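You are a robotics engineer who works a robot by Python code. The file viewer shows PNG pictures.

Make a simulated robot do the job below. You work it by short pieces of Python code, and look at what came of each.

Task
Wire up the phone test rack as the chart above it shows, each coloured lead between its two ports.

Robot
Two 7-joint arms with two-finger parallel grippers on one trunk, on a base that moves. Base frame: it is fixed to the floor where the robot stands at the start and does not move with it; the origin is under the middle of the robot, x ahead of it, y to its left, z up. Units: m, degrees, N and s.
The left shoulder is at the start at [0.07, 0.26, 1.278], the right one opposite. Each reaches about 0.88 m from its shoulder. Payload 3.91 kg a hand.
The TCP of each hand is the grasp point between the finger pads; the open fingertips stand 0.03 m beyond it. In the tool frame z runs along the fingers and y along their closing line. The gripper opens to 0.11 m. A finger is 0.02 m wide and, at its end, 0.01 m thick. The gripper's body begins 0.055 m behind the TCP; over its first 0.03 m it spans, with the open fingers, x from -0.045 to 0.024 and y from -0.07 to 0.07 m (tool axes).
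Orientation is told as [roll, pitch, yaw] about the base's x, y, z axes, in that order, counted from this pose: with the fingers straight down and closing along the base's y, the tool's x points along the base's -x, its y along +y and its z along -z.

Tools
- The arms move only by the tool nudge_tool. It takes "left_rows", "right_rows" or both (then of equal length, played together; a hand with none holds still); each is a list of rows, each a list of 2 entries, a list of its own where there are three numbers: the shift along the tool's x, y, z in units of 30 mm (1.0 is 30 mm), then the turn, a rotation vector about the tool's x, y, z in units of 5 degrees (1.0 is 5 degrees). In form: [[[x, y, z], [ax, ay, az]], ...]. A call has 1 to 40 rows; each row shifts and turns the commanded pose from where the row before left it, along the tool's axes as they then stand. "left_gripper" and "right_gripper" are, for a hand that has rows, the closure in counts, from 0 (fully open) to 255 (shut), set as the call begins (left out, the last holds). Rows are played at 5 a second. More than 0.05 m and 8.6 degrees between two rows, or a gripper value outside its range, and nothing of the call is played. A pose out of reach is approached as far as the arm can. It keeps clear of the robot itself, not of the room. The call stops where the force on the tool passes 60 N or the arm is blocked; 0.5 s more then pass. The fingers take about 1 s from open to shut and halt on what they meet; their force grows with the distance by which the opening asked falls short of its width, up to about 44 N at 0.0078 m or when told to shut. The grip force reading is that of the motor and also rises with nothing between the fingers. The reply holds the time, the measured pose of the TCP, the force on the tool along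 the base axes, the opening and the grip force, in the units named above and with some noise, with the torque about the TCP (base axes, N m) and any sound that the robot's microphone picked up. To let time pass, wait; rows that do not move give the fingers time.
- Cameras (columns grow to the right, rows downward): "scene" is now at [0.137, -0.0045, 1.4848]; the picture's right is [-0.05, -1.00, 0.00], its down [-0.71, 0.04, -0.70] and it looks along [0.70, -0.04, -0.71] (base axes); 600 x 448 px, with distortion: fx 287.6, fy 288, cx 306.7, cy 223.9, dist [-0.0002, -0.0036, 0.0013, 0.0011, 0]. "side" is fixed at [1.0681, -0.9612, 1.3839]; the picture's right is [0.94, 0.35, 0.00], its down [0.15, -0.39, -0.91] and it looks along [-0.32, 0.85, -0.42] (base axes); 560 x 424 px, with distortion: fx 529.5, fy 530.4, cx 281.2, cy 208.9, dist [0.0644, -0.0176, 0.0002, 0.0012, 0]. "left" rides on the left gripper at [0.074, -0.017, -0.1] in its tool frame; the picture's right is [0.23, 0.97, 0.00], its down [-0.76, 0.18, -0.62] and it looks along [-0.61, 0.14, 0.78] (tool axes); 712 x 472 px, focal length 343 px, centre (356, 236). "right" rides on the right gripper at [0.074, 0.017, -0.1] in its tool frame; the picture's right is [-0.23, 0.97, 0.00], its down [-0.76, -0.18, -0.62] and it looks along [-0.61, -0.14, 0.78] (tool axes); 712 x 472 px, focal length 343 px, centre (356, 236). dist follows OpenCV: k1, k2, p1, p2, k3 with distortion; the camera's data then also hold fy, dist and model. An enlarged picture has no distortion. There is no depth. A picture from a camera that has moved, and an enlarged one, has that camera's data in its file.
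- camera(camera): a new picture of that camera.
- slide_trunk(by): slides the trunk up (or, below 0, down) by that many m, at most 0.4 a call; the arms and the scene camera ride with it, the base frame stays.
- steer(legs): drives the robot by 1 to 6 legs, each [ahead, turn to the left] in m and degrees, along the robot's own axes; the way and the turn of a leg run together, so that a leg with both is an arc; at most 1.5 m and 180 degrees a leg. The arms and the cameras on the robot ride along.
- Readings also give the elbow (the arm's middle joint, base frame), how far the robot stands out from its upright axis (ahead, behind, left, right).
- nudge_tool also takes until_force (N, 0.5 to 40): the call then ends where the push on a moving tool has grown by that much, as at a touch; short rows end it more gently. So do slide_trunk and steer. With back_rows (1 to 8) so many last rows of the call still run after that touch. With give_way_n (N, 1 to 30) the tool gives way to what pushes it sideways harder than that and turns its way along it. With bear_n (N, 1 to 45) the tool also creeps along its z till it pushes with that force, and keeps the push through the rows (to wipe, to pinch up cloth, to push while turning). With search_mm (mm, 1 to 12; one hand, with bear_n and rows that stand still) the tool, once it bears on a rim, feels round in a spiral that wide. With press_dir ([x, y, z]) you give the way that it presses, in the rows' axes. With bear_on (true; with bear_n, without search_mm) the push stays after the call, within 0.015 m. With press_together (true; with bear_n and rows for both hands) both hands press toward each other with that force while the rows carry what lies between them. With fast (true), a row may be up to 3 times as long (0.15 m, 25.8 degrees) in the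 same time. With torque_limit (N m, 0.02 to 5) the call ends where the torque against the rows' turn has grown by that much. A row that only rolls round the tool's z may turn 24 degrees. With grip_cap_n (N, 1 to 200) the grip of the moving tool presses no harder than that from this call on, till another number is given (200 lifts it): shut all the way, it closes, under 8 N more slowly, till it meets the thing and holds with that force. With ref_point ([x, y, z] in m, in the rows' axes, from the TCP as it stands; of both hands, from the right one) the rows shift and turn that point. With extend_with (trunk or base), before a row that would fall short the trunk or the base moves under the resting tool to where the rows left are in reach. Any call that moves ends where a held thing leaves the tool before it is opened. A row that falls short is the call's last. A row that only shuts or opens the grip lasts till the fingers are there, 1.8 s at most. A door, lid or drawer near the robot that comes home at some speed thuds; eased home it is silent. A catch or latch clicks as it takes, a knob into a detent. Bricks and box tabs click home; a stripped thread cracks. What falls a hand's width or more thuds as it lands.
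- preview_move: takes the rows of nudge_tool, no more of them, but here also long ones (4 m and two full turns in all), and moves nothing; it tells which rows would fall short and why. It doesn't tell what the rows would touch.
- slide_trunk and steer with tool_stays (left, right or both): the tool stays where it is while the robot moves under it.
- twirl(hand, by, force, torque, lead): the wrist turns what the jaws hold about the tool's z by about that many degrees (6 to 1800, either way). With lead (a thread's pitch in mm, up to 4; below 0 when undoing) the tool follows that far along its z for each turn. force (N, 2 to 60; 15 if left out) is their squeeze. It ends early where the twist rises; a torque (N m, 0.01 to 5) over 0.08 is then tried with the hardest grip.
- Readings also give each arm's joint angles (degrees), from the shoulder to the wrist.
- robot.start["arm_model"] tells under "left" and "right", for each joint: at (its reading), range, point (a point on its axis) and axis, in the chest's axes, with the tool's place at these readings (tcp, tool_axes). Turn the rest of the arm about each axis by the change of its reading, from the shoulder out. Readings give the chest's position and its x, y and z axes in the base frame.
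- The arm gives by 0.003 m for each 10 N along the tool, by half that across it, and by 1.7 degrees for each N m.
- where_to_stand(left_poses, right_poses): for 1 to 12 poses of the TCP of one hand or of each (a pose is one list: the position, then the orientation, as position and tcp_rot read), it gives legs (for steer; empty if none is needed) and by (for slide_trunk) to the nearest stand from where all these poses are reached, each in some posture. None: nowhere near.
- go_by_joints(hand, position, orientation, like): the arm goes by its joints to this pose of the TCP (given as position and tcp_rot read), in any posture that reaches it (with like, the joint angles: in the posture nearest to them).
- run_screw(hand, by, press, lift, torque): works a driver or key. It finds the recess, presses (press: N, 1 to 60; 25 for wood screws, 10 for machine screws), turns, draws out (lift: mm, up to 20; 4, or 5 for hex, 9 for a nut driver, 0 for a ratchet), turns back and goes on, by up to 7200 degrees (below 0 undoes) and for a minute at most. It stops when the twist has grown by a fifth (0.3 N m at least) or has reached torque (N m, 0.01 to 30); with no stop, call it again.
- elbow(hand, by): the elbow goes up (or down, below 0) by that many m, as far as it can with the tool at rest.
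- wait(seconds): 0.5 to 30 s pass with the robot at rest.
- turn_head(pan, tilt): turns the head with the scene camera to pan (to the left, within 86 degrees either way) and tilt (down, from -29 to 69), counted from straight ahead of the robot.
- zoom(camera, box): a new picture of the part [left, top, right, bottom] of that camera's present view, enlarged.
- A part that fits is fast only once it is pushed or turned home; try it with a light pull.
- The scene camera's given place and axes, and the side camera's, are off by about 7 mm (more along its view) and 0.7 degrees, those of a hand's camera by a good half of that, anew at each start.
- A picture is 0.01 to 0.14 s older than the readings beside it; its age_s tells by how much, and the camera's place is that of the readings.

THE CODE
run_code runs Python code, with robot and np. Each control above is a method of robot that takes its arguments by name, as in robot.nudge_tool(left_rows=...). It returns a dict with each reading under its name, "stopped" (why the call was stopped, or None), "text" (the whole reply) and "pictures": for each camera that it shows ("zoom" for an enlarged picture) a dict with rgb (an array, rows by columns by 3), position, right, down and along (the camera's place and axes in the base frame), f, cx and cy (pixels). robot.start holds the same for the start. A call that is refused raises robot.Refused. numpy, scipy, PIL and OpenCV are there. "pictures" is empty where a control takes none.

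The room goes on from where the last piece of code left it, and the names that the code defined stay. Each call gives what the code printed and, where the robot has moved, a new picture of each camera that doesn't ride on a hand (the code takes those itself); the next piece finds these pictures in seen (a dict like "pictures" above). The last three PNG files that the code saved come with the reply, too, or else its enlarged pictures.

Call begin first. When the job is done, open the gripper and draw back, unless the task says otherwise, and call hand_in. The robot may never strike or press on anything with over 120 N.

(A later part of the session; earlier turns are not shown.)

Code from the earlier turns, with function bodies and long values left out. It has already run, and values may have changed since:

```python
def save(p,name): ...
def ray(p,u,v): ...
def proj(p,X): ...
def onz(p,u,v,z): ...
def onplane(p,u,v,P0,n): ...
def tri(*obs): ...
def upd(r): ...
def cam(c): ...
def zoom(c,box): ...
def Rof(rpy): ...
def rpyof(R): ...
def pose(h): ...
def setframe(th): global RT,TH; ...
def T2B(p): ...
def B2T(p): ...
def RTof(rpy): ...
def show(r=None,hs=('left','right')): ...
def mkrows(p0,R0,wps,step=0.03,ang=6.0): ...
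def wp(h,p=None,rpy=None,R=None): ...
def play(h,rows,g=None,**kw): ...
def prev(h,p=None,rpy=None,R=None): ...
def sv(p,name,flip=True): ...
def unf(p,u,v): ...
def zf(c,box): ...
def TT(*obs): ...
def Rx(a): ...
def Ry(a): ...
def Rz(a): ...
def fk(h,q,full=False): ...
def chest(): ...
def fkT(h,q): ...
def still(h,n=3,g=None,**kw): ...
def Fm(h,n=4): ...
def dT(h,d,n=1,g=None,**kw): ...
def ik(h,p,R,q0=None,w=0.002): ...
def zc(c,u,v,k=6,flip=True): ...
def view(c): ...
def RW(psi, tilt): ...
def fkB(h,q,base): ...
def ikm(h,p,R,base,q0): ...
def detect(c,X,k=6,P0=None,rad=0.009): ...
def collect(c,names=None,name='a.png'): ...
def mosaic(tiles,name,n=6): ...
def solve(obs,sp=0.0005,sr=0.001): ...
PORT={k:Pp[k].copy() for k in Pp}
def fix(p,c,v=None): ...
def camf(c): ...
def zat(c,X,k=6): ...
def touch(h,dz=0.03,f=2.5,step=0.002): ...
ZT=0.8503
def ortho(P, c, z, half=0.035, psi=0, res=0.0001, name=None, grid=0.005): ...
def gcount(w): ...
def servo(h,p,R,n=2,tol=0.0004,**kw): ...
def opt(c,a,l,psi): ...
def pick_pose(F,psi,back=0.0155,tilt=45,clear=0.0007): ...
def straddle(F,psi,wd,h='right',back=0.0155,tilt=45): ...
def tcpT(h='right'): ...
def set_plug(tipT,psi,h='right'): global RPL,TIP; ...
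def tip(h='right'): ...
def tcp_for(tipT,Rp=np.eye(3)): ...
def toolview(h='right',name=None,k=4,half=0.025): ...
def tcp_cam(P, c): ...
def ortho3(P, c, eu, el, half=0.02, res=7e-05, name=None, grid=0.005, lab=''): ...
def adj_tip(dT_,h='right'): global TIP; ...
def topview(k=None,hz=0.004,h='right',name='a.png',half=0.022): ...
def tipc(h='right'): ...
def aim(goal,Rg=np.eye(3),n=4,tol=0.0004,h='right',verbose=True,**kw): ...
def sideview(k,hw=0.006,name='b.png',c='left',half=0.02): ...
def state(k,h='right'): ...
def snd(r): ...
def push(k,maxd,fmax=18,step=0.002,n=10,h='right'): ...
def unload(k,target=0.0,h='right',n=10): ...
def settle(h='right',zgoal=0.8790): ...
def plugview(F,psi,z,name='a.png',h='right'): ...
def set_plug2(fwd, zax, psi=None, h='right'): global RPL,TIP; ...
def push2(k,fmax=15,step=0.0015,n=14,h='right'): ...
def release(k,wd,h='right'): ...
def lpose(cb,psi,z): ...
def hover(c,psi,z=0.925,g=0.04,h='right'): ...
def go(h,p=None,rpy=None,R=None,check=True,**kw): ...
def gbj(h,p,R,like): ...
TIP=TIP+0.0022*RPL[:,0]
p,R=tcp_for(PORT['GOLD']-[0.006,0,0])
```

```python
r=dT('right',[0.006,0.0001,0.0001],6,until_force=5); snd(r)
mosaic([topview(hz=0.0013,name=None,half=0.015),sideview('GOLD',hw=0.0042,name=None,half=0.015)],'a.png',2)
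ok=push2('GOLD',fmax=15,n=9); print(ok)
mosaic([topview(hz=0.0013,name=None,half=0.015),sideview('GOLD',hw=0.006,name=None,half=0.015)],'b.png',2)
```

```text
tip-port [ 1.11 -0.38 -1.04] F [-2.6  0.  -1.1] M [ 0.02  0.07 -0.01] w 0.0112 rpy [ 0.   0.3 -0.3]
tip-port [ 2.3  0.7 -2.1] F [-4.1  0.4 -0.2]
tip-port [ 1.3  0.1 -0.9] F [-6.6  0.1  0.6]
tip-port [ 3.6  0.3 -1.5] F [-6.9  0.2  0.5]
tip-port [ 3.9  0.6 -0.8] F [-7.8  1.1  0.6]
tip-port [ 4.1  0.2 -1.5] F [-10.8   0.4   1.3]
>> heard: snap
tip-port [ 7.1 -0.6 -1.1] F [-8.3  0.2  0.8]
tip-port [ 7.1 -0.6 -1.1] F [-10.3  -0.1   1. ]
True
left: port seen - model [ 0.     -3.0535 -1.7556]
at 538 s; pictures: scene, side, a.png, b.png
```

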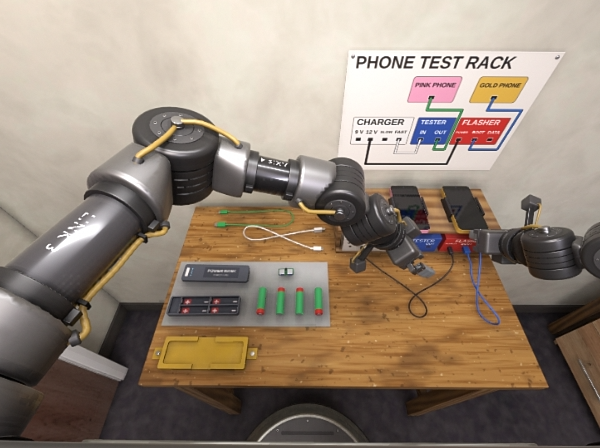

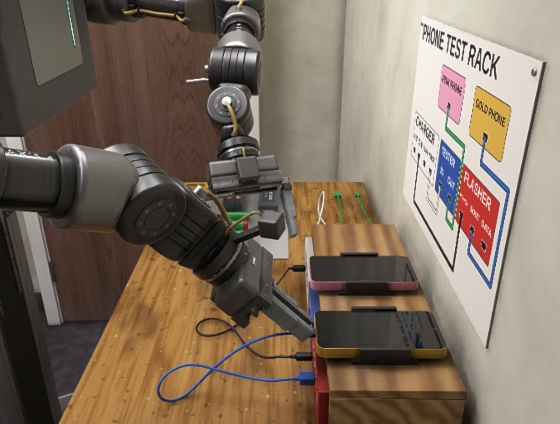

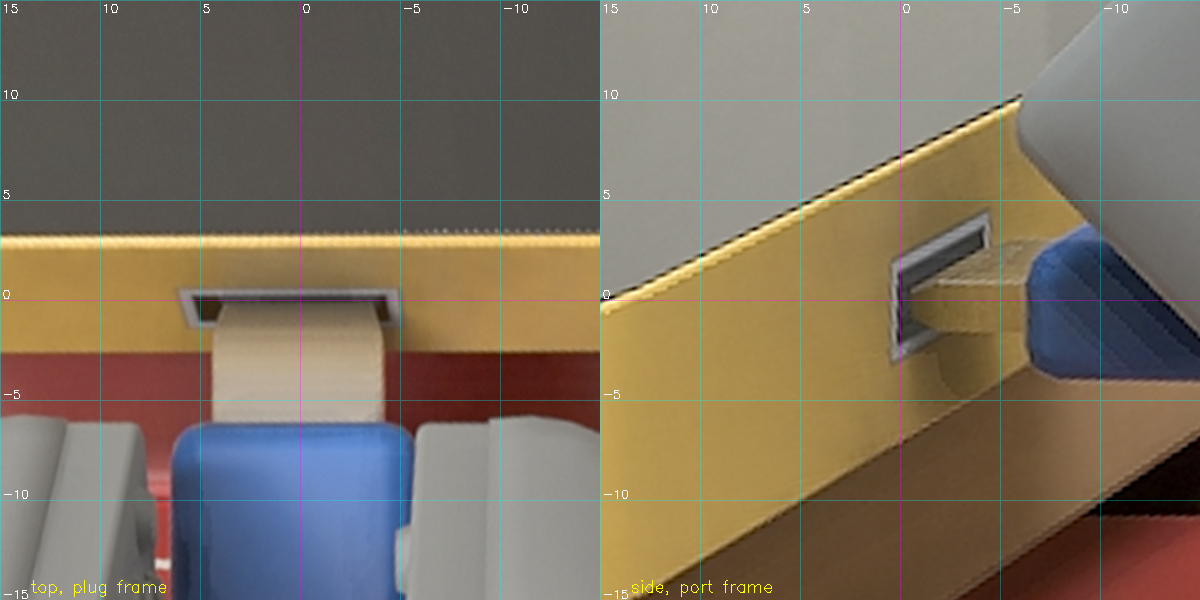

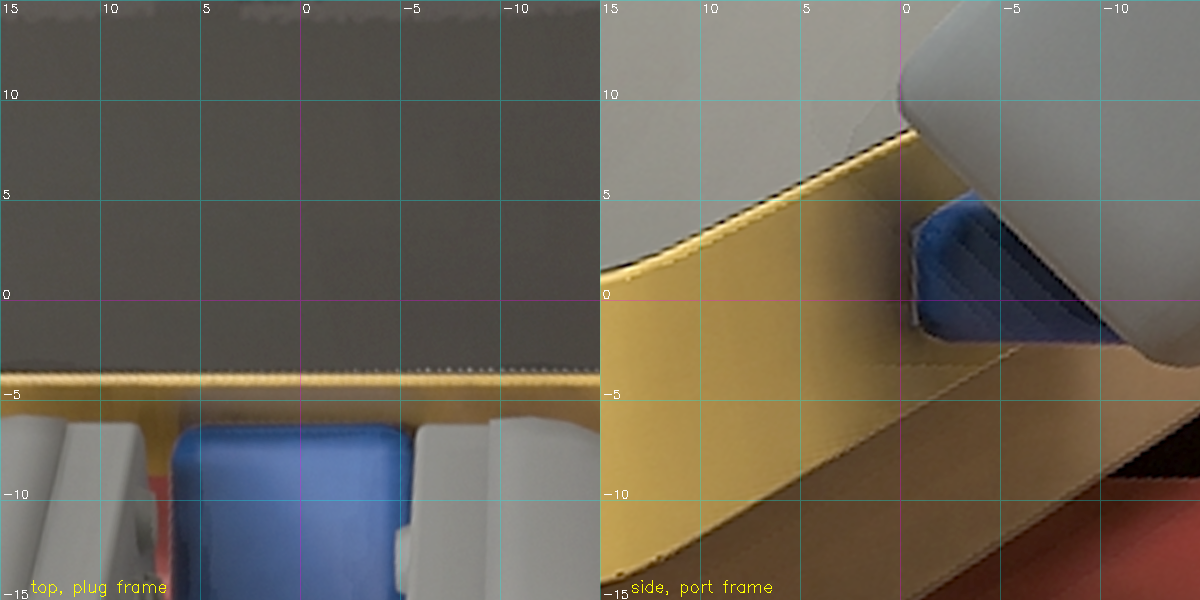

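```python
release('GOLD',0.022)
sv(zat('left',PORT['GOLD']-[0.02,0,0.03],3),'a.png')
r=go('right',[0.60,-0.76,1.08],R=RW(20,40))
r=go('left',[0.62,-0.36,1.08],[0,-25,-75])
r=go('left',[0.72,-0.26,0.98],[0,-20,-85]); still('left',2)
LW=camf('left'); sv(LW,'b.png'); sv(zat('left',[0.745,-0.34,0.856],4),'c.png')
```

```text
tip-port [ 7.13 -0.44 -0.58] F [3.6 0.4 0.2] M [ 0.04 -0.08  0.08] w 0.0112 rpy [ 0.2 -0.  -0.2]
tip-port [ 7.29  0.63 -1.45] F [-0.5  0.2  0.5] M [0.02 0.   0.02] w 0.0112 rpy [ 0.1  0.1 -0.1]
right T [ 0.6441 -0.7217  1.0097] rpyT [  0.4  45.1 180. ] F_T [ 0.5 -0.2  0.2] w 0.022 gf 0.1 q [70.2, 75.7, -94.9, 125.9, -30.1, -46.0, -66.2] elb [ 0.331 -0.93   1.275]
base T [ 0.1441 -0.3093] 0.2 chest z 1.3182 t 551.9
right T [ 0.6001 -0.7597  1.0797] rpyT [  -0.6   40.2 -160. ] F_T [0.6 0.6 0. ] w 0.022 gf 0.0 q [78.6, 90.4, -86.8, 126.8, -43.5, -13.7, -80.6] elb [ 0.246 -0.949  1.314]
base T [ 0.1441 -0.3093] 0.2 chest z 1.3182 t 553.3
left T [ 0.6177 -0.3617  1.0812] rpyT [ -0.1 -25.3 -74.9] F_T [-0.2  0.4  0.2] w 0.1096 gf 0.1 q [101.7, 8.1, -105.4, 107.4, -50.3, -3.5, 114.4] elb [ 0.588 -0.024  1.384]
base T [ 0.1441 -0.3093] 0.2 chest z 1.3171 t 555.2
left T [ 0.7204 -0.2588  0.9809] rpyT [ -0.1 -20.3 -85.2] F_T [0.  0.  0.2] w 0.1096 gf 0.0 q [93.8, 13.5, -117.1, 83.4, -44.4, 11.4, 78.3] elb [0.59  0.01  1.326]
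base T [ 0.1441 -0.3093] 0.2 chest z 1.3173 t 557.1
at 558 s; pictures: scene, side, a.png, b.png, c.png
```

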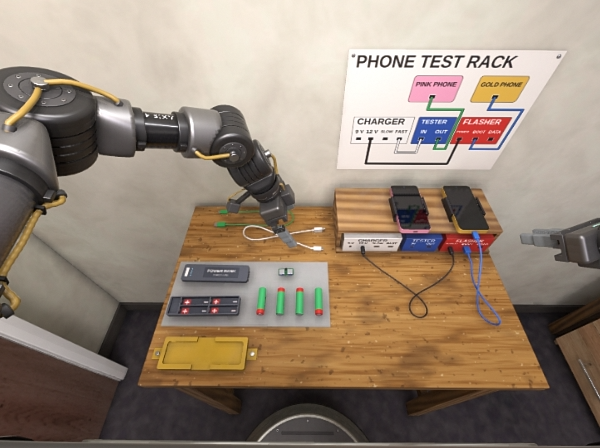

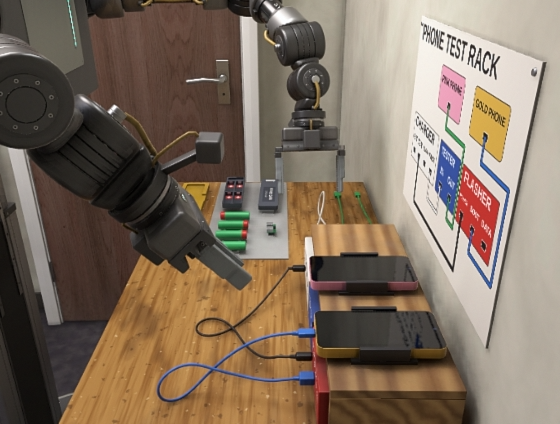

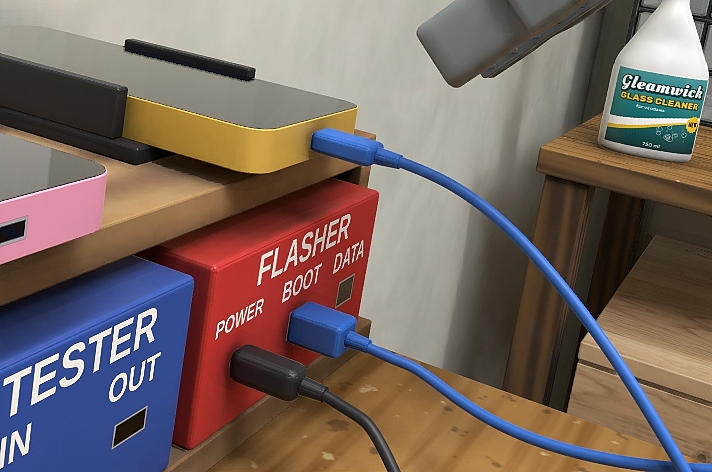

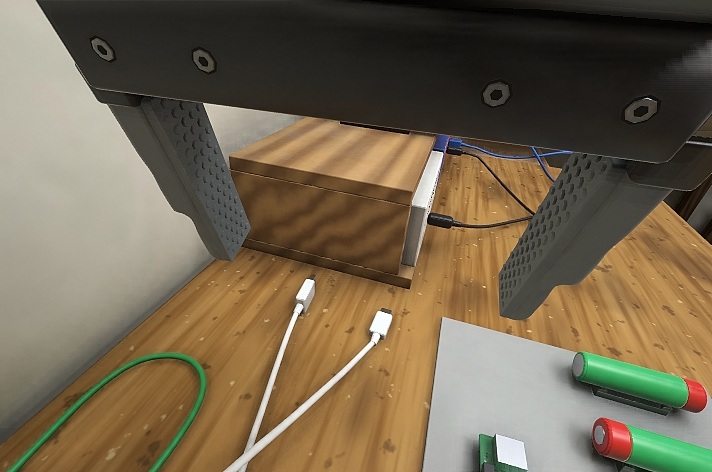

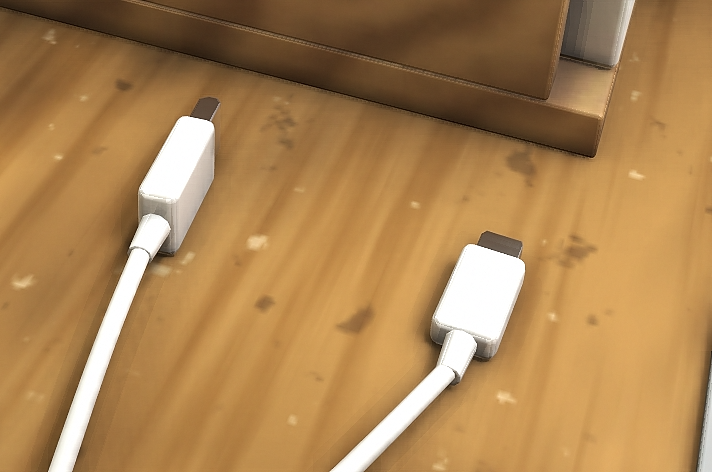

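```python
cW=B2T(onz(LW,*unf(LW,381,324)[1:],0.857)); print(cW)
Z=zat('left',cW,5); ortho(Z,cW,0.857,psi=-90,name='a.png',half=0.03)
for hd in (0,25,40):
    for q0 in ([90,10,-120,80,-30,-80,20.],[70,20,-100,80,-70,-70,40.]):
        print(hd,ikm('right',np.array([0.716,-0.318,0.879]),RW(-90,45),(0.144,-0.311,1.32,hd),np.array(q0)))
for psi_,c_ in ((0,[0.52,-0.45]),(45,[0.5,-0.42]),(20,[0.55,-0.42])):
    print(psi_,ikm('left',np.array([*c_,0.885]),RW(psi_,20),(0.144,-0.311,1.32,0),np.array([90,0,-115,90,-50,-20,10.])))
print(ikm('left',np.array([0.716,-0.33,0.885]),RW(-90,25),(0.144,-0.311,1.32,0),np.array([90,0,-115,90,-50,-20,-90.])))
```

```text
[ 0.7178 -0.3321  0.857 ]
0 (array([  51.,  -23.,  -55.,   27.,   -3., -107.,  -43.]), np.float64(0.0115), 0, array([ 0.49, -0.4 ,  1.12]))
0 (array([  51.,  -23.,  -55.,   27.,   -3., -107.,  -43.]), np.float64(0.0115), 0, array([ 0.49, -0.4 ,  1.12]))
25 (array([  60.,   -6.,  -16.,    2.,  -84., -115.,   36.]), np.float64(0.0118), 0, array([ 0.61, -0.33,  1.16]))
25 (array([  79.,   -9., -147.,   50.,  -84.,   23.,   82.]), np.float64(0.003), 0, array([ 0.61, -0.3 ,  1.23]))
40 (array([  16.,   23.,  -24.,   89.,   -0., -115.,  -40.]), np.float64(0.0592), 0, array([ 0.55, -0.49,  0.99]))
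40 (array([  83.,   13., -143.,   75.,  -81.,   17.,   99.]), np.float64(0.0), 3, array([ 0.69, -0.28,  1.25]))
0 (array([  67.,  -23., -105.,   80.,  -84.,  -39.,   15.]), np.float64(0.0035), 0, array([ 0.52, -0.23,  1.18]))
45 (array([  73.,  -23., -111.,   83.,  -84.,  -22.,   64.]), np.float64(0.0161), 0, array([ 0.53, -0.23,  1.21]))
20 (array([  72.,  -23., -109.,   76.,  -84.,  -30.,   33.]), np.float64(0.0034), 0, array([ 0.53, -0.23,  1.21]))
(array([  76.,    5., -106.,   64.,  -47.,    7., -120.]), np.float64(0.0), 28, array([ 0.58, -0.05,  1.22]))
at 558 s; pictures: a.png
```

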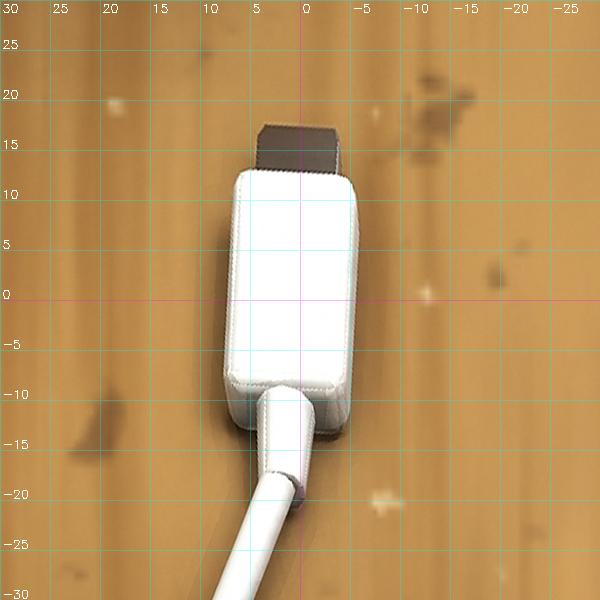

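```python
for hd in (-25,-35,-45):
    print(hd,'ins',ikm('left',np.array([0.675,-0.587,0.911]),RW(0,45),(0.144,-0.311,1.32,hd),np.array([80,20,-115,100,-30,-60,10.])))
    print(hd,'pick',ikm('left',np.array([0.716,-0.316,0.879]),RW(-92,45),(0.144,-0.311,1.32,hd),np.array([80,20,-115,90,-30,-20,-90.])))
    print(hd,'high',ikm('left',np.array([0.60,-0.45,1.38]),RW(-45,45),(0.144,-0.311,1.32,hd),np.array([120,20,-100,110,-50,-20,-40.])))
print('pick0',ikm('left',np.array([0.716,-0.316,0.879]),RW(-92,45),(0.144,-0.311,1.32,0),np.array([80,20,-115,90,-30,-20,-90.])))
print('obs',ikm('right',np.array([0.62,-0.74,0.97]),Rof([0,-40,70]),(0.144,-0.311,1.32,-35),np.array([80,0,-110,90,-30,-20,90.])))
```

```text
-25 ins (array([ 48.,  -5., -72.,  69., -23., -93., -67.]), np.float64(0.0), 18, array([ 0.55, -0.28,  1.08]))
-25 pick (array([  61.,   52.,  -97.,   94.,  -21.,    5., -124.]), np.float64(0.0), 48, array([0.64, 0.05, 1.19]))
-25 high (array([ 148.,   19., -105.,  126.,  -61.,    2.,    2.]), np.float64(0.0), 18, array([ 0.54, -0.1 ,  1.63]))
-35 ins (array([  44.,    7.,  -67.,   82.,  -17., -100.,  -70.]), np.float64(0.0), 15, array([ 0.58, -0.28,  1.05]))
-35 pick (array([  50.,   66.,  -90.,  102.,  -17.,    2., -125.]), np.float64(0.0), 42, array([0.66, 0.05, 1.2 ]))
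-35 high (array([ 154.,   27., -107.,  135.,  -65.,    4.,   10.]), np.float64(0.0), 9, array([ 0.57, -0.11,  1.63]))
-45 ins (array([  87.,   -6., -138.,   84.,  -78.,  -27.,   56.]), np.float64(0.0), 6, array([ 0.6 , -0.48,  1.28]))
-45 pick (array([  36.,   78.,  -86.,  107.,   -6.,    2., -125.]), np.float64(0.0), 37, array([0.68, 0.03, 1.23]))
-45 high (array([ 160.,   34., -109.,  143.,  -71.,    9.,   17.]), np.float64(0.0), 1, array([ 0.6 , -0.13,  1.63]))
pick0 (array([  69.,   14., -103.,   65.,  -31.,   19., -129.]), np.float64(0.0), 37, array([0.56, 0.01, 1.18]))
obs (array([  84.,   12., -112.,   49.,  -45.,   45.,   36.]), np.float64(0.0), 35, array([ 0.33, -0.82,  1.27]))
at 558 s; pictures: none, as the robot has not moved
```

```python
cbW=opt(cW,2.0,1.0,-90); psW=-93
print(ikm('right',np.array([0.718,-0.33,0.882]),Rof([0,-15,psW]),(0.144,-0.311,1.32,25),np.array([90,10,-120,90,-60,20,-90.])))
print(ikm('right',np.array([0.47,-0.45,0.882]),Rof([0,-15,85]),(0.144,-0.311,1.32,0),np.array([80,40,-110,120,-50,-10,70.])))
r=go('left',[0.62,-0.15,1.12],[0,-10,-85])
r=go('left',[0.56,-0.02,1.20],[0,0,-90])
r=go('right',[0.58,-0.62,1.12],[0,0,-120])
r=upd(robot.steer(legs=[[0,25]])); show(r)
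def rpose(cb,psi,z,tilt=15):
    R=Rof([0,-tilt,psi]); return np.array([cb[0],cb[1],z])-R@np.array([0.01,0,0.03]),R
p,R=rpose(cbW,psW,1.02); r=go('right',p,R=R,g=gcount(0.04))
p,R=rpose(cbW,psW,0.93); r=go('right',p,R=R,step=0.015,until_force=4); still('right',2)
plugview(cbW,psW,0.857); sv(cam('right'),'b.png')
```

```text
(array([  87.,   17., -128.,   83.,  -66.,    3.,  -86.]), np.float64(0.0), 18, array([ 0.69, -0.44,  1.28]))
(array([  73.,   30., -115.,  127.,  -54.,  -33.,   90.]), np.float64(0.0), 17, array([ 0.54, -0.74,  1.21]))
left T [ 0.6229 -0.1509  1.1209] rpyT [ -0.1  -9.9 -84.8] F_T [-0.5 -0.6 -0.3] w 0.1096 gf 0.1 q [115.3, 28.5, -115.2, 116.7, -58.9, 13.8, 93.3] elb [0.532 0.107 1.455]
base T [ 0.1441 -0.3093] 0.2 chest z 1.3187 t 559.6
left T [ 0.5586 -0.0203  1.1986] rpyT [  0.1   0.5 -90.3] F_T [-0.6  0.7 -0.8] w 0.1096 gf 0.2 q [132.7, 42.7, -117.9, 129.6, -73.2, 25.0, 82.4] elb [0.445 0.187 1.51 ]
base T [ 0.1441 -0.3093] 0.2 chest z 1.3178 t 561.4
right T [ 0.5801 -0.6204  1.1219] rpyT [   0.4   -0.3 -120.4] F_T [ 0.4  0.1 -1. ] w 0.022 gf 0.1 q [111.4, 47.5, -109.1, 126.0, -79.5, 9.4, -72.6] elb [ 0.479 -0.829  1.424]
base T [ 0.1441 -0.3093] 0.2 chest z 1.3319 t 564.1
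left T [0.3959 0.1287 1.1993] rpyT [  0.    0.2 -65.1] F_T [0.5 0.6 0. ] w 0.1096 gf 0.0 q [130.7, 42.9, -118.3, 130.1, -72.4, 22.6, 82.9] elb [0.208 0.268 1.514]
right T [ 0.6698 -0.4045  1.1216] rpyT [  0.2  -0.2 -95.1] F_T [-0.3  0.5  0.3] w 0.022 gf 0.0 q [111.4, 47.5, -108.9, 125.9, -79.6, 9.6, -72.5] elb [ 0.669 -0.639  1.422]
base T [ 0.142  -0.3105] 25.3 chest z 1.3324 t 566.2
right T [ 0.7198 -0.3361  1.0494] rpyT [  0.  -15.2 -93. ] F_T [ 0.4  0.3 -0.1] w 0.0402 gf 0.0 q [107.6, 22.5, -125.4, 99.4, -74.8, 14.7, -80.1] elb [ 0.687 -0.474  1.417]
base T [ 0.142  -0.3105] 25.3 chest z 1.3246 t 567.5
right T [ 0.7192 -0.3368  0.9635] rpyT [  0.1 -15.1 -93. ] F_T [ 0.8  1.2 -0.7] w 0.0402 gf 0.1 q [97.8, 20.3, -128.7, 93.8, -68.7, 7.7, -80.8] elb [ 0.696 -0.461  1.356]
base T [ 0.142  -0.3105] 25.3 chest z 1.3255 t 571.4
at 572 s; pictures: scene, side, a.png, b.png
```

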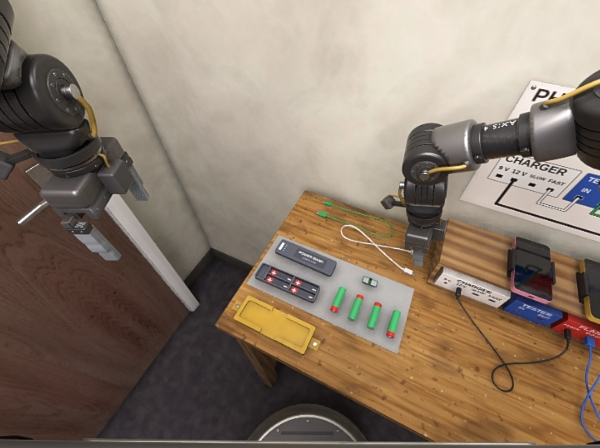

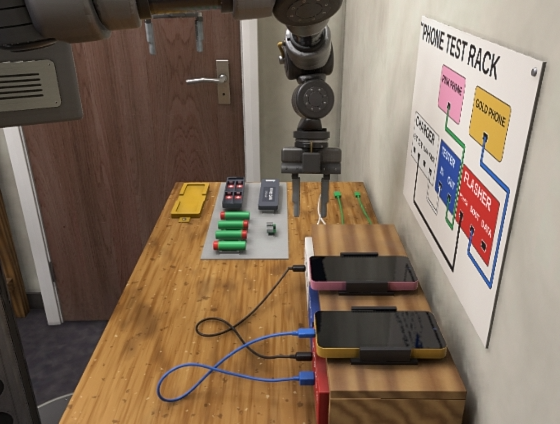

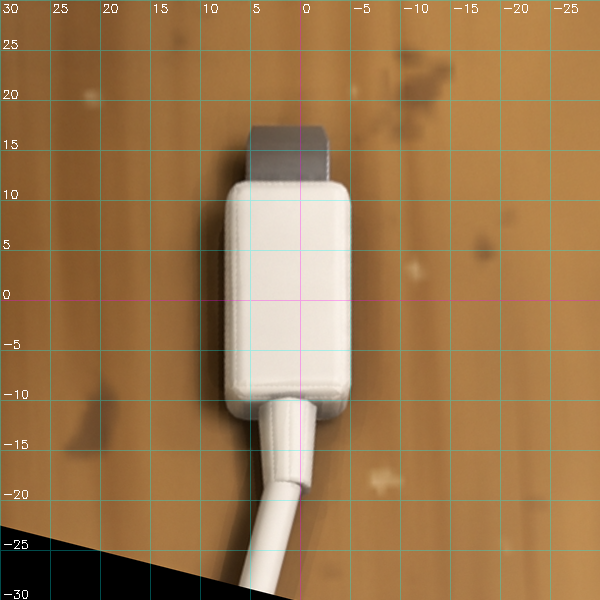

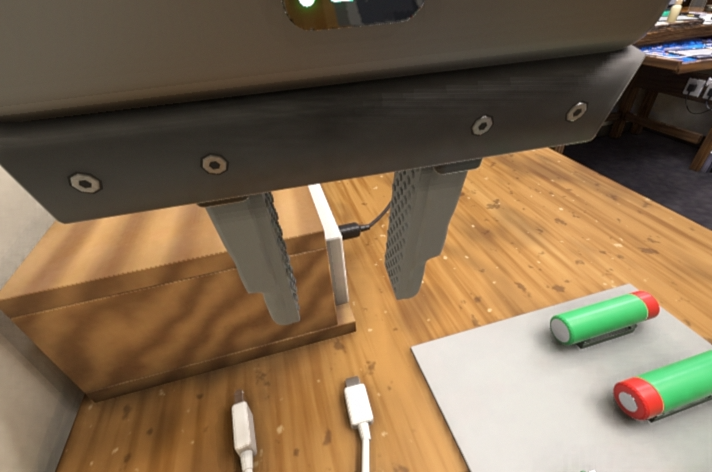

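```python
cb=opt(cbW,-4,1.0,psW)
p,R=rpose(cb,psW,ZT+0.015); r=go('right',p,R=R,step=0.01,g=gcount(0.026),until_force=4)
p,R=rpose(cb,psW,ZT+0.0005); r=go('right',p,R=R,step=0.002,until_force=2.5)
sv(zat('right',[*cb,0.856],3),'a.png')
r=still('right',5,g=255); show(r,['right'])
p,R=tcpT(); r=go('right',p+[0.0,0.03,0.10],R=R,step=0.01)
r=go('right',[0.725,-0.25,1.20],R=R,step=0.012)
save(zoom('scene',[280,170,460,305]),'b.png')
```

```text
right T [ 0.7181 -0.3331  0.8962] rpyT [  0.1 -15.1 -93. ] F_T [ 0.  -0.2 -0.3] w 0.0259 gf 0.1 q [89.3, 18.1, -129.0, 85.4, -65.9, 3.8, -84.1] elb [ 0.694 -0.443  1.298]
base T [ 0.142  -0.3105] 25.3 chest z 1.3252 t 574.9
right T [ 0.7214 -0.3322  0.8816] rpyT [ -0.2 -14.7 -93. ] F_T [-0.3 -0.1 -0.3] w 0.0259 gf 0.0 q [87.6, 17.8, -129.3, 83.2, -64.6, 3.5, -85.4] elb [ 0.691 -0.44   1.293]
base T [ 0.142  -0.3105] 25.3 chest z 1.3252 t 576.8
right T [ 0.7215 -0.332   0.8816] rpyT [ -0.2 -14.7 -93. ] F_T [-0.2 -0.3 -0.3] w 0.0114 gf 44.2 q [87.6, 17.8, -129.3, 83.2, -64.5, 3.5, -85.4] elb [ 0.689 -0.444  1.287]
base T [ 0.142  -0.3105] 25.3 chest z 1.3252 t 578.1
right T [ 0.7184 -0.3019  0.9836] rpyT [ -0.2 -14.7 -93. ] F_T [0.2 0.  0. ] w 0.0114 gf 43.8 q [98.0, 17.2, -124.2, 89.9, -72.9, 10.3, -81.5] elb [ 0.689 -0.438  1.358]
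base T [ 0.142  -0.3105] 25.3 chest z 1.3252 t 580.8
right T [ 0.7243 -0.2492  1.1998] rpyT [ -0.1 -14.7 -93. ] F_T [ 0.1 -0.6  0.4] w 0.0114 gf 43.9 q [126.3, 6.1, -132.6, 85.1, -73.9, 41.6, -86.5] elb [ 0.615 -0.395  1.526]
base T [ 0.142  -0.3105] 25.3 chest z 1.3164 t 585.0
at 585 s; pictures: scene, side, a.png, b.png
```

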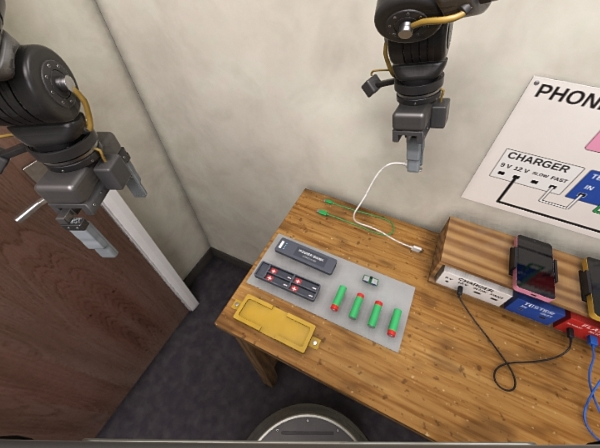

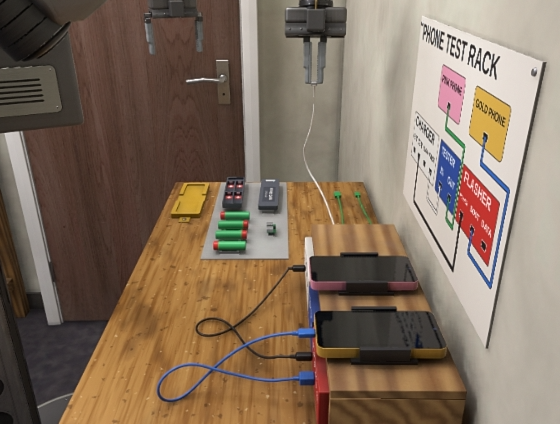

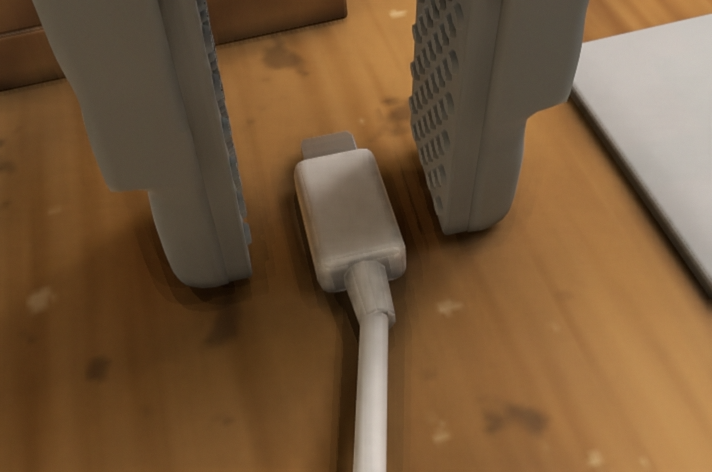

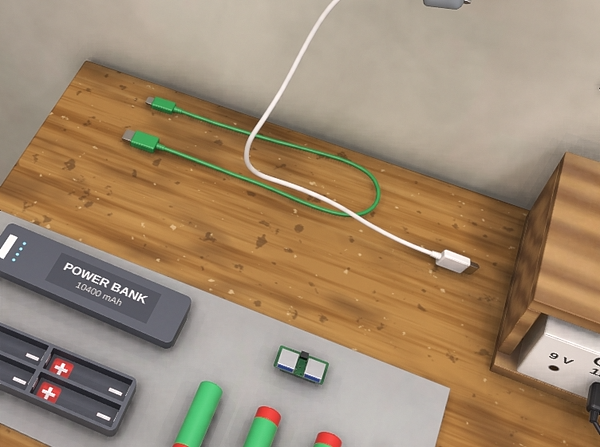

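```python
r=go('right',[0.71,-0.27,1.30],[0,-15,-93],step=0.01)
r=upd(robot.slide_trunk(by=0.10)); show(r,['right'])
r=upd(robot.wait(seconds=1))
```

```text
right T [ 0.711  -0.2686  1.2991] rpyT [  0.  -15.1 -93.1] F_T [ 0.1 -0.3  0. ] w 0.0114 gf 43.7 q [139.0, 3.9, -138.1, 84.6, -76.5, 54.0, -94.3] elb [ 0.561 -0.406  1.587]
base T [ 0.142  -0.3105] 25.3 chest z 1.3185 t 587.7
right T [ 0.7115 -0.2695  1.3989] rpyT [ -0.1 -15.1 -93. ] F_T [-0.2 -0.2  0.1] w 0.0114 gf 43.8 q [139.3, 3.5, -139.0, 84.6, -75.5, 54.5, -94.0] elb [ 0.559 -0.405  1.692]
base T [ 0.142  -0.3105] 25.3 chest z 1.4184 t 589.6
at 591 s; pictures: scene, side
```

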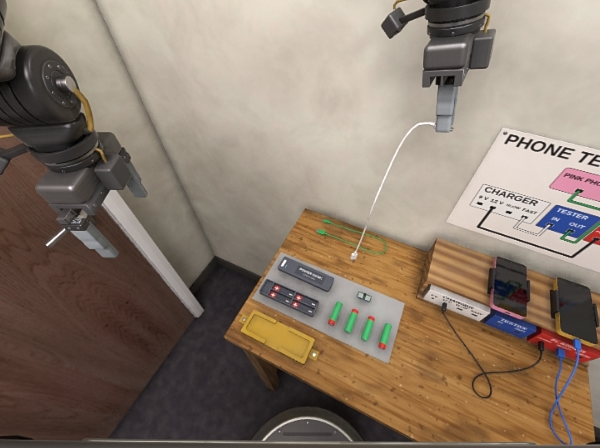

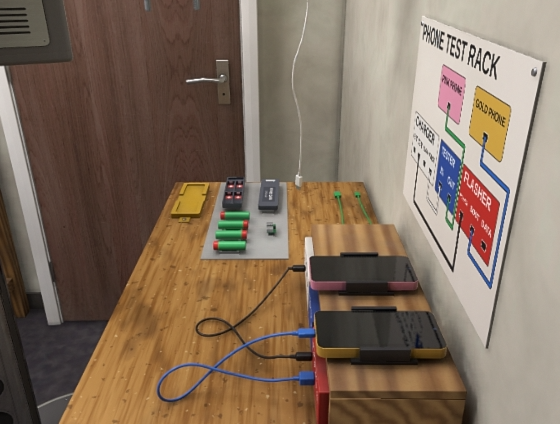

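```python
r=go('right',[0.64,-0.28,1.405],[0,-15,-150],step=0.008,ang=3)
r=go('right',[0.60,-0.23,1.405],[0,-15,-215],step=0.008,ang=3)
r=upd(robot.steer(legs=[[0,-25.3]])); show(r)
r=go('right',[0.58,-0.41,1.405],[0,-15,-280],step=0.008,ang=3)
r=upd(robot.wait(seconds=2))
```

```text
right T [ 0.6407 -0.2807  1.4052] rpyT [   0.2  -15.2 -150.2] F_T [ 0.5  0.7 -0.5] w 0.0114 gf 44.0 q [140.8, 15.2, -127.1, 97.8, -72.4, 59.4, -24.9] elb [ 0.578 -0.477  1.692]
base T [ 0.142  -0.3105] 25.3 chest z 1.4178 t 597.8
right T [ 0.5986 -0.2295  1.405 ] rpyT [ -0.1 -15.4 145.3] F_T [-0.7 -0.6 -0.7] w 0.0114 gf 43.9 q [132.1, 25.7, -104.4, 107.5, -66.6, 46.1, 60.4] elb [ 0.619 -0.525  1.647]
base T [ 0.142  -0.3105] 25.3 chest z 1.417 t 602.7
left T [ 0.5575 -0.0148  1.2981] rpyT [  0.1   0.1 -89.6] F_T [-0.7 -0.3  0.2] w 0.1096 gf 0.2 q [132.4, 42.8, -117.4, 129.4, -73.5, 25.1, 82.4] elb [0.438 0.19  1.608]
right T [ 0.5913 -0.4249  1.4045] rpyT [ -0.1 -15.3 120.8] F_T [-0.4  0.1 -0.4] w 0.0114 gf 43.8 q [132.0, 25.7, -104.3, 107.6, -66.7, 46.0, 60.4] elb [ 0.489 -0.705  1.65 ]
base T [ 0.1449 -0.31  ] 0.8 chest z 1.4172 t 604.7
right T [ 0.5792 -0.4109  1.4046] rpyT [ -0.1 -15.3  80. ] F_T [-0.7  0.2  0.2] w 0.0114 gf 43.6 q [130.8, 27.7, -96.6, 117.0, -66.6, 33.7, 110.4] elb [ 0.486 -0.717  1.643]
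base T [ 0.1449 -0.31  ] 0.8 chest z 1.4191 t 608.0
at 610 s; pictures: scene, side
```

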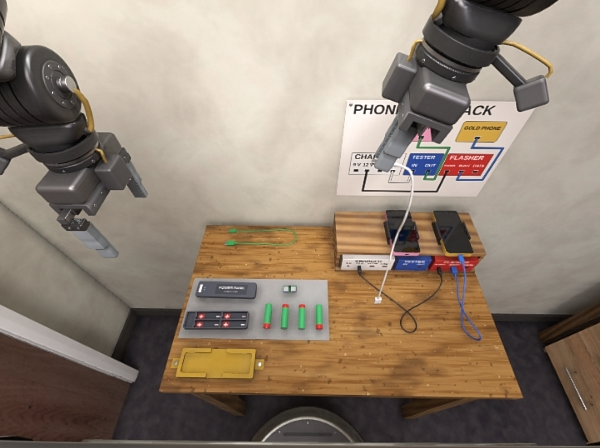

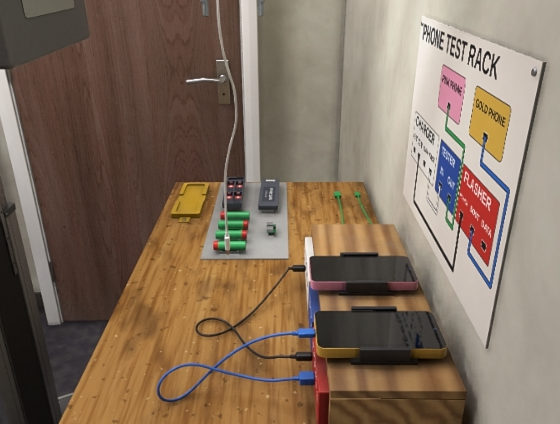

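```python
print(TT((seen['scene'],378,303),(seen['side'],228,251)))
r=upd(robot.slide_trunk(by=-0.05)); upd(robot.wait(seconds=1.5)); show(r,['right'])
X=np.array([0.57,-0.48,0.89])
save(zat('scene',X,6),'a.png'); save(zat('side',X,4),'b.png')
```

```text
(array([ 0.5672, -0.4819,  0.935 ]), [0.0036, 0.0036])
right T [ 0.5789 -0.4104  1.3545] rpyT [ -0.1 -15.3  80. ] F_T [-0.3 -0.1 -0.7] w 0.0114 gf 44.0 q [130.9, 27.8, -96.7, 117.1, -66.5, 33.8, 110.4] elb [ 0.487 -0.715  1.593]
base T [ 0.145  -0.3099] 0.8 chest z 1.3683 t 614.5
at 614 s; pictures: scene, side, a.png, b.png
```

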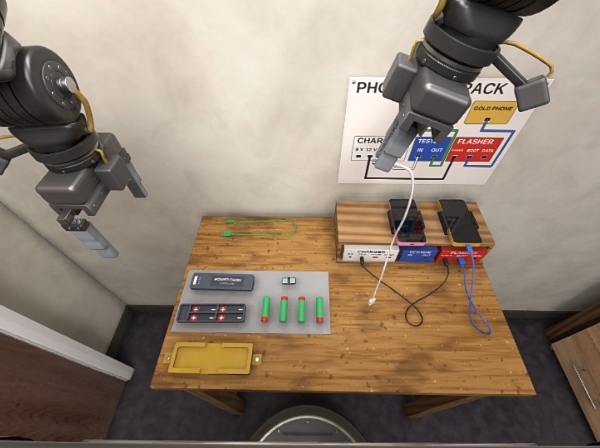

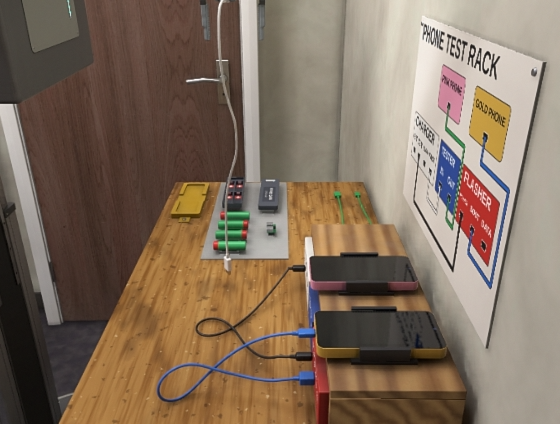

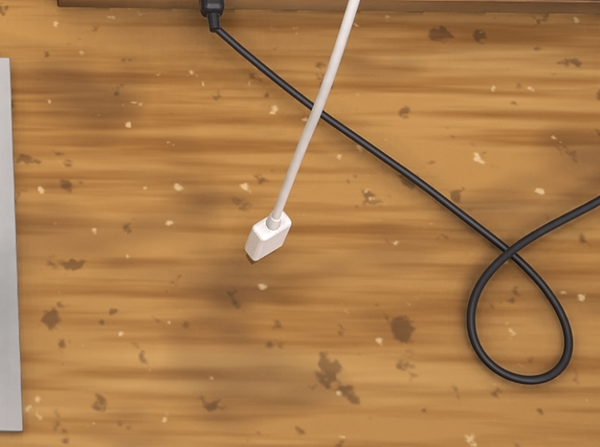

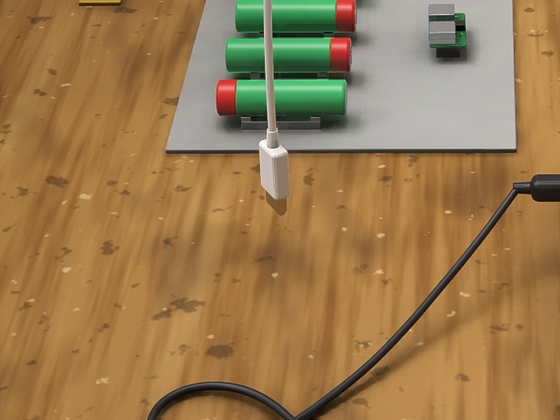

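```python
r=go('right',[0.56,-0.385,1.35],[0,-15,105],step=0.005,ang=2.5); upd(robot.wait(seconds=2))
r=go('right',[0.56,-0.385,1.318],[0,-15,105],step=0.005)
save(zat('scene',[0.57,-0.46,0.87],5),'a.png')
r=go('right',[0.52,-0.50,1.25],[0,-15,100],step=0.008)
save(zat('scene',[0.55,-0.50,0.87],4),'b.png')
```

```text
right T [ 0.5622 -0.3863  1.351 ] rpyT [  0.3 -14.9 104.8] F_T [ 0.8 -0.2 -0.2] w 0.0114 gf 44.1 q [129.7, 23.9, -96.3, 114.7, -64.9, 39.2, 88.5] elb [ 0.498 -0.691  1.596]
base T [ 0.1449 -0.31  ] 0.8 chest z 1.3683 t 617.0
right T [ 0.558  -0.3831  1.3179] rpyT [ -0.2 -14.8 105.4] F_T [-0.1 -0.6 -0.5] w 0.0114 gf 44.1 q [126.7, 23.8, -97.6, 118.5, -62.3, 33.9, 90.6] elb [ 0.509 -0.69   1.58 ]
base T [ 0.1449 -0.31  ] 0.8 chest z 1.3682 t 620.9
right T [ 0.5198 -0.5017  1.249 ] rpyT [  0.  -15.4  99.6] F_T [-0.1 -0.9  0.4] w 0.0114 gf 44.1 q [122.9, 43.9, -101.5, 137.6, -63.4, 24.9, 91.5] elb [ 0.47 -0.81  1.52]
base T [ 0.145  -0.3099] 0.8 chest z 1.3681 t 625.1
at 625 s; pictures: scene, side, a.png, b.png
```

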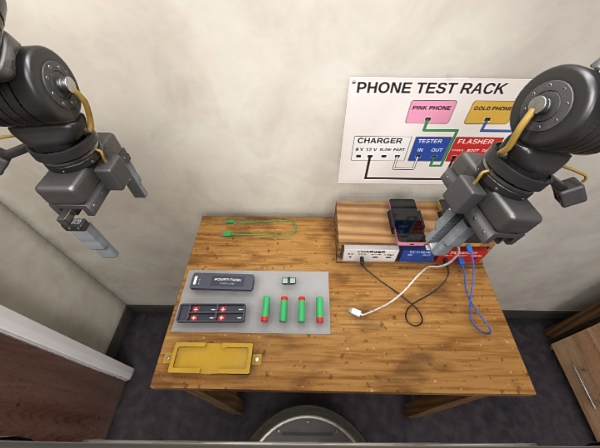

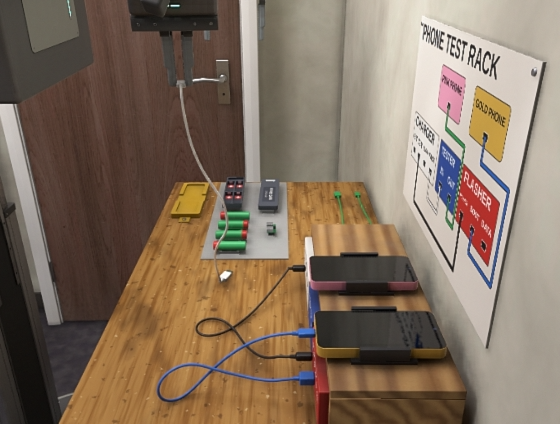

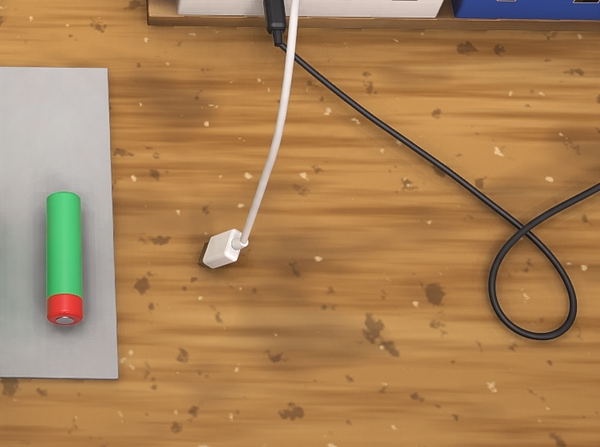

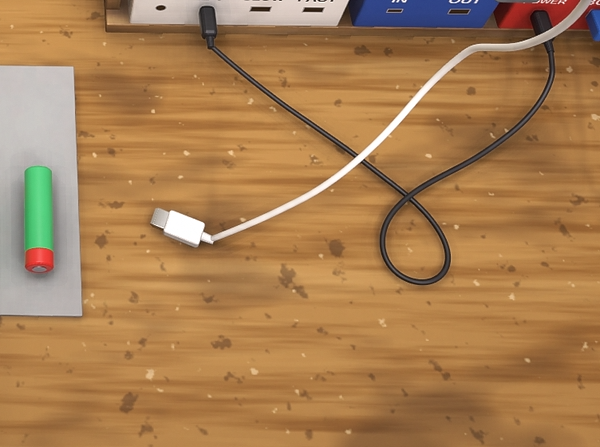

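```python
r=upd(robot.slide_trunk(by=-0.05))
r=go('right',[0.51,-0.53,1.08],[0,-15,92],step=0.01)
p,R=rpose([0.48,-0.48],88,0.95); r=go('right',p,R=R,step=0.01)
save(zat('scene',[0.52,-0.55,0.87],3),'a.png')
p,R=rpose([0.475,-0.45],85,ZT+0.012); r=go('right',p,R=R,step=0.008)
save(zat('scene',[0.52,-0.55,0.87],3),'b.png')
```

```text
right T [ 0.5103 -0.5312  1.0802] rpyT [  0.2 -15.2  92.1] F_T [-0.8 -0.1  0.2] w 0.0114 gf 43.7 q [107.4, 47.6, -110.1, 141.4, -61.4, 1.8, 90.9] elb [ 0.488 -0.826  1.391]
base T [ 0.145  -0.3099] 0.8 chest z 1.3178 t 629.7
right T [ 0.4797 -0.478   0.979 ] rpyT [ -0.5 -14.9  88.3] F_T [ 0.1  0.4 -0.4] w 0.0114 gf 44.3 q [90.6, 34.9, -115.3, 140.1, -57.6, -22.2, 99.4] elb [ 0.55  -0.758  1.307]
base T [ 0.145  -0.3099] 0.8 chest z 1.3181 t 632.6
right T [ 0.4765 -0.4483  0.8946] rpyT [  0.3 -14.5  84.6] F_T [-0.5 -0.6  0.3] w 0.0114 gf 43.4 q [76.7, 29.7, -116.4, 128.7, -53.5, -31.2, 94.1] elb [ 0.551 -0.731  1.228]
base T [ 0.145  -0.3099] 0.8 chest z 1.3181 t 635.4
at 635 s; pictures: scene, side, a.png, b.png
```

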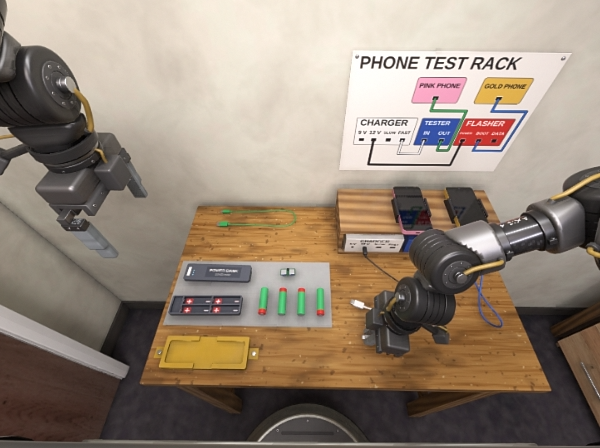

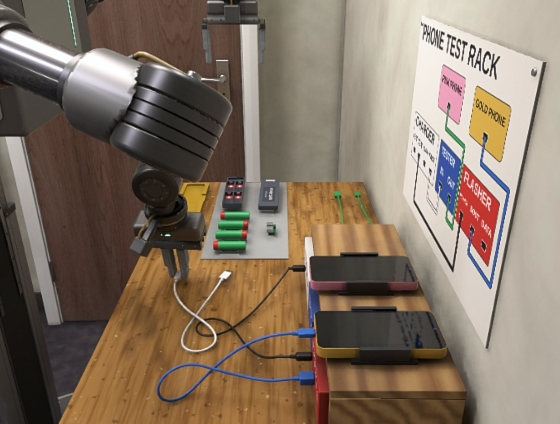

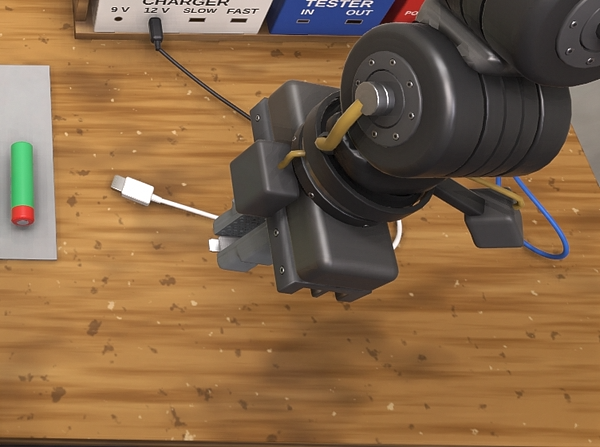

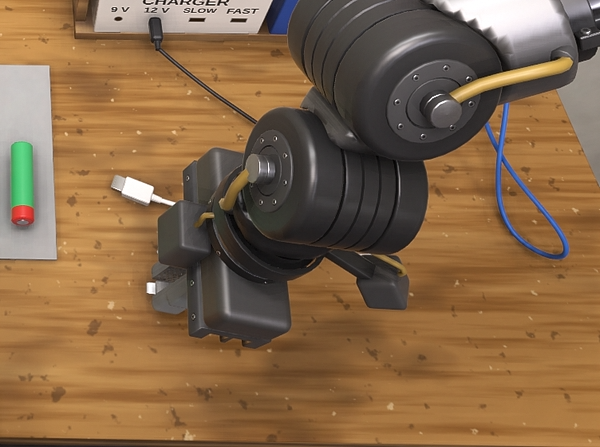

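```python
p,R=rpose([0.475,-0.45],85,ZT+0.0005); r=go('right',p,R=R,step=0.002,until_force=2.5)
r=still('right',4,g=gcount(0.028))
p,R=tcpT(); r=go('right',p+[0,0,0.06],R=R,step=0.01)
r=go('right',[0.54,-0.47,1.0],[0,0,170])
r=go('right',[0.56,-0.47,1.0],R=RW(70,20))
S=cam('scene'); save(zat('scene',[0.52,-0.50,0.87],3),'c.png')
c=np.array([0.563,-0.42]); hover(c,68); plugview(c,68,0.858); sv(cam('right'),'b.png',False)
```

```text
right T [ 0.4751 -0.4474  0.8823] rpyT [ -0.2 -15.1  85.2] F_T [-0.4 -0.3  0.5] w 0.0114 gf 44.0 q [74.6, 30.1, -116.5, 127.4, -52.0, -32.7, 90.8] elb [ 0.545 -0.731  1.213]
base T [ 0.1449 -0.31  ] 0.8 chest z 1.3181 t 637.2
right T [ 0.4745 -0.4482  0.9428] rpyT [ -0.2 -15.2  85.2] F_T [0.1 0.1 0.3] w 0.0279 gf 0.0 q [83.6, 29.2, -115.5, 135.7, -57.0, -28.6, 102.4] elb [ 0.563 -0.725  1.268]
base T [ 0.1449 -0.31  ] 0.8 chest z 1.32 t 640.1
right T [ 0.541  -0.4701  0.998 ] rpyT [  0.1  -0.1 170.1] F_T [-0.8 -0.2 -0.3] w 0.0279 gf 0.0 q [97.6, 21.9, -115.4, 127.0, -67.5, -7.3, 22.7] elb [ 0.579 -0.679  1.357]
base T [ 0.1449 -0.31  ] 0.8 chest z 1.3228 t 643.5
right T [ 0.5602 -0.4704  1.0007] rpyT [   0.1   20.3 -110.2] F_T [ 0.2  0.  -0.4] w 0.0279 gf 0.1 q [91.9, 38.6, -111.5, 130.0, -53.3, -17.9, -75.0] elb [ 0.533 -0.78   1.323]
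base T [ 0.1449 -0.31  ] 0.8 chest z 1.3232 t 646.8
right T [ 0.5501 -0.4536  0.9242] rpyT [   0.1   45.2 -112. ] F_T [-0.1 -0.4 -0.8] w 0.04 gf 0.0 q [63.7, 52.1, -107.5, 123.4, -14.7, -22.6, -116.3] elb [ 0.447 -0.847  1.2  ]
base T [ 0.1449 -0.31  ] 0.8 chest z 1.3215 t 649.6
at 650 s; pictures: scene, side, c.png, a.png, b.png
```

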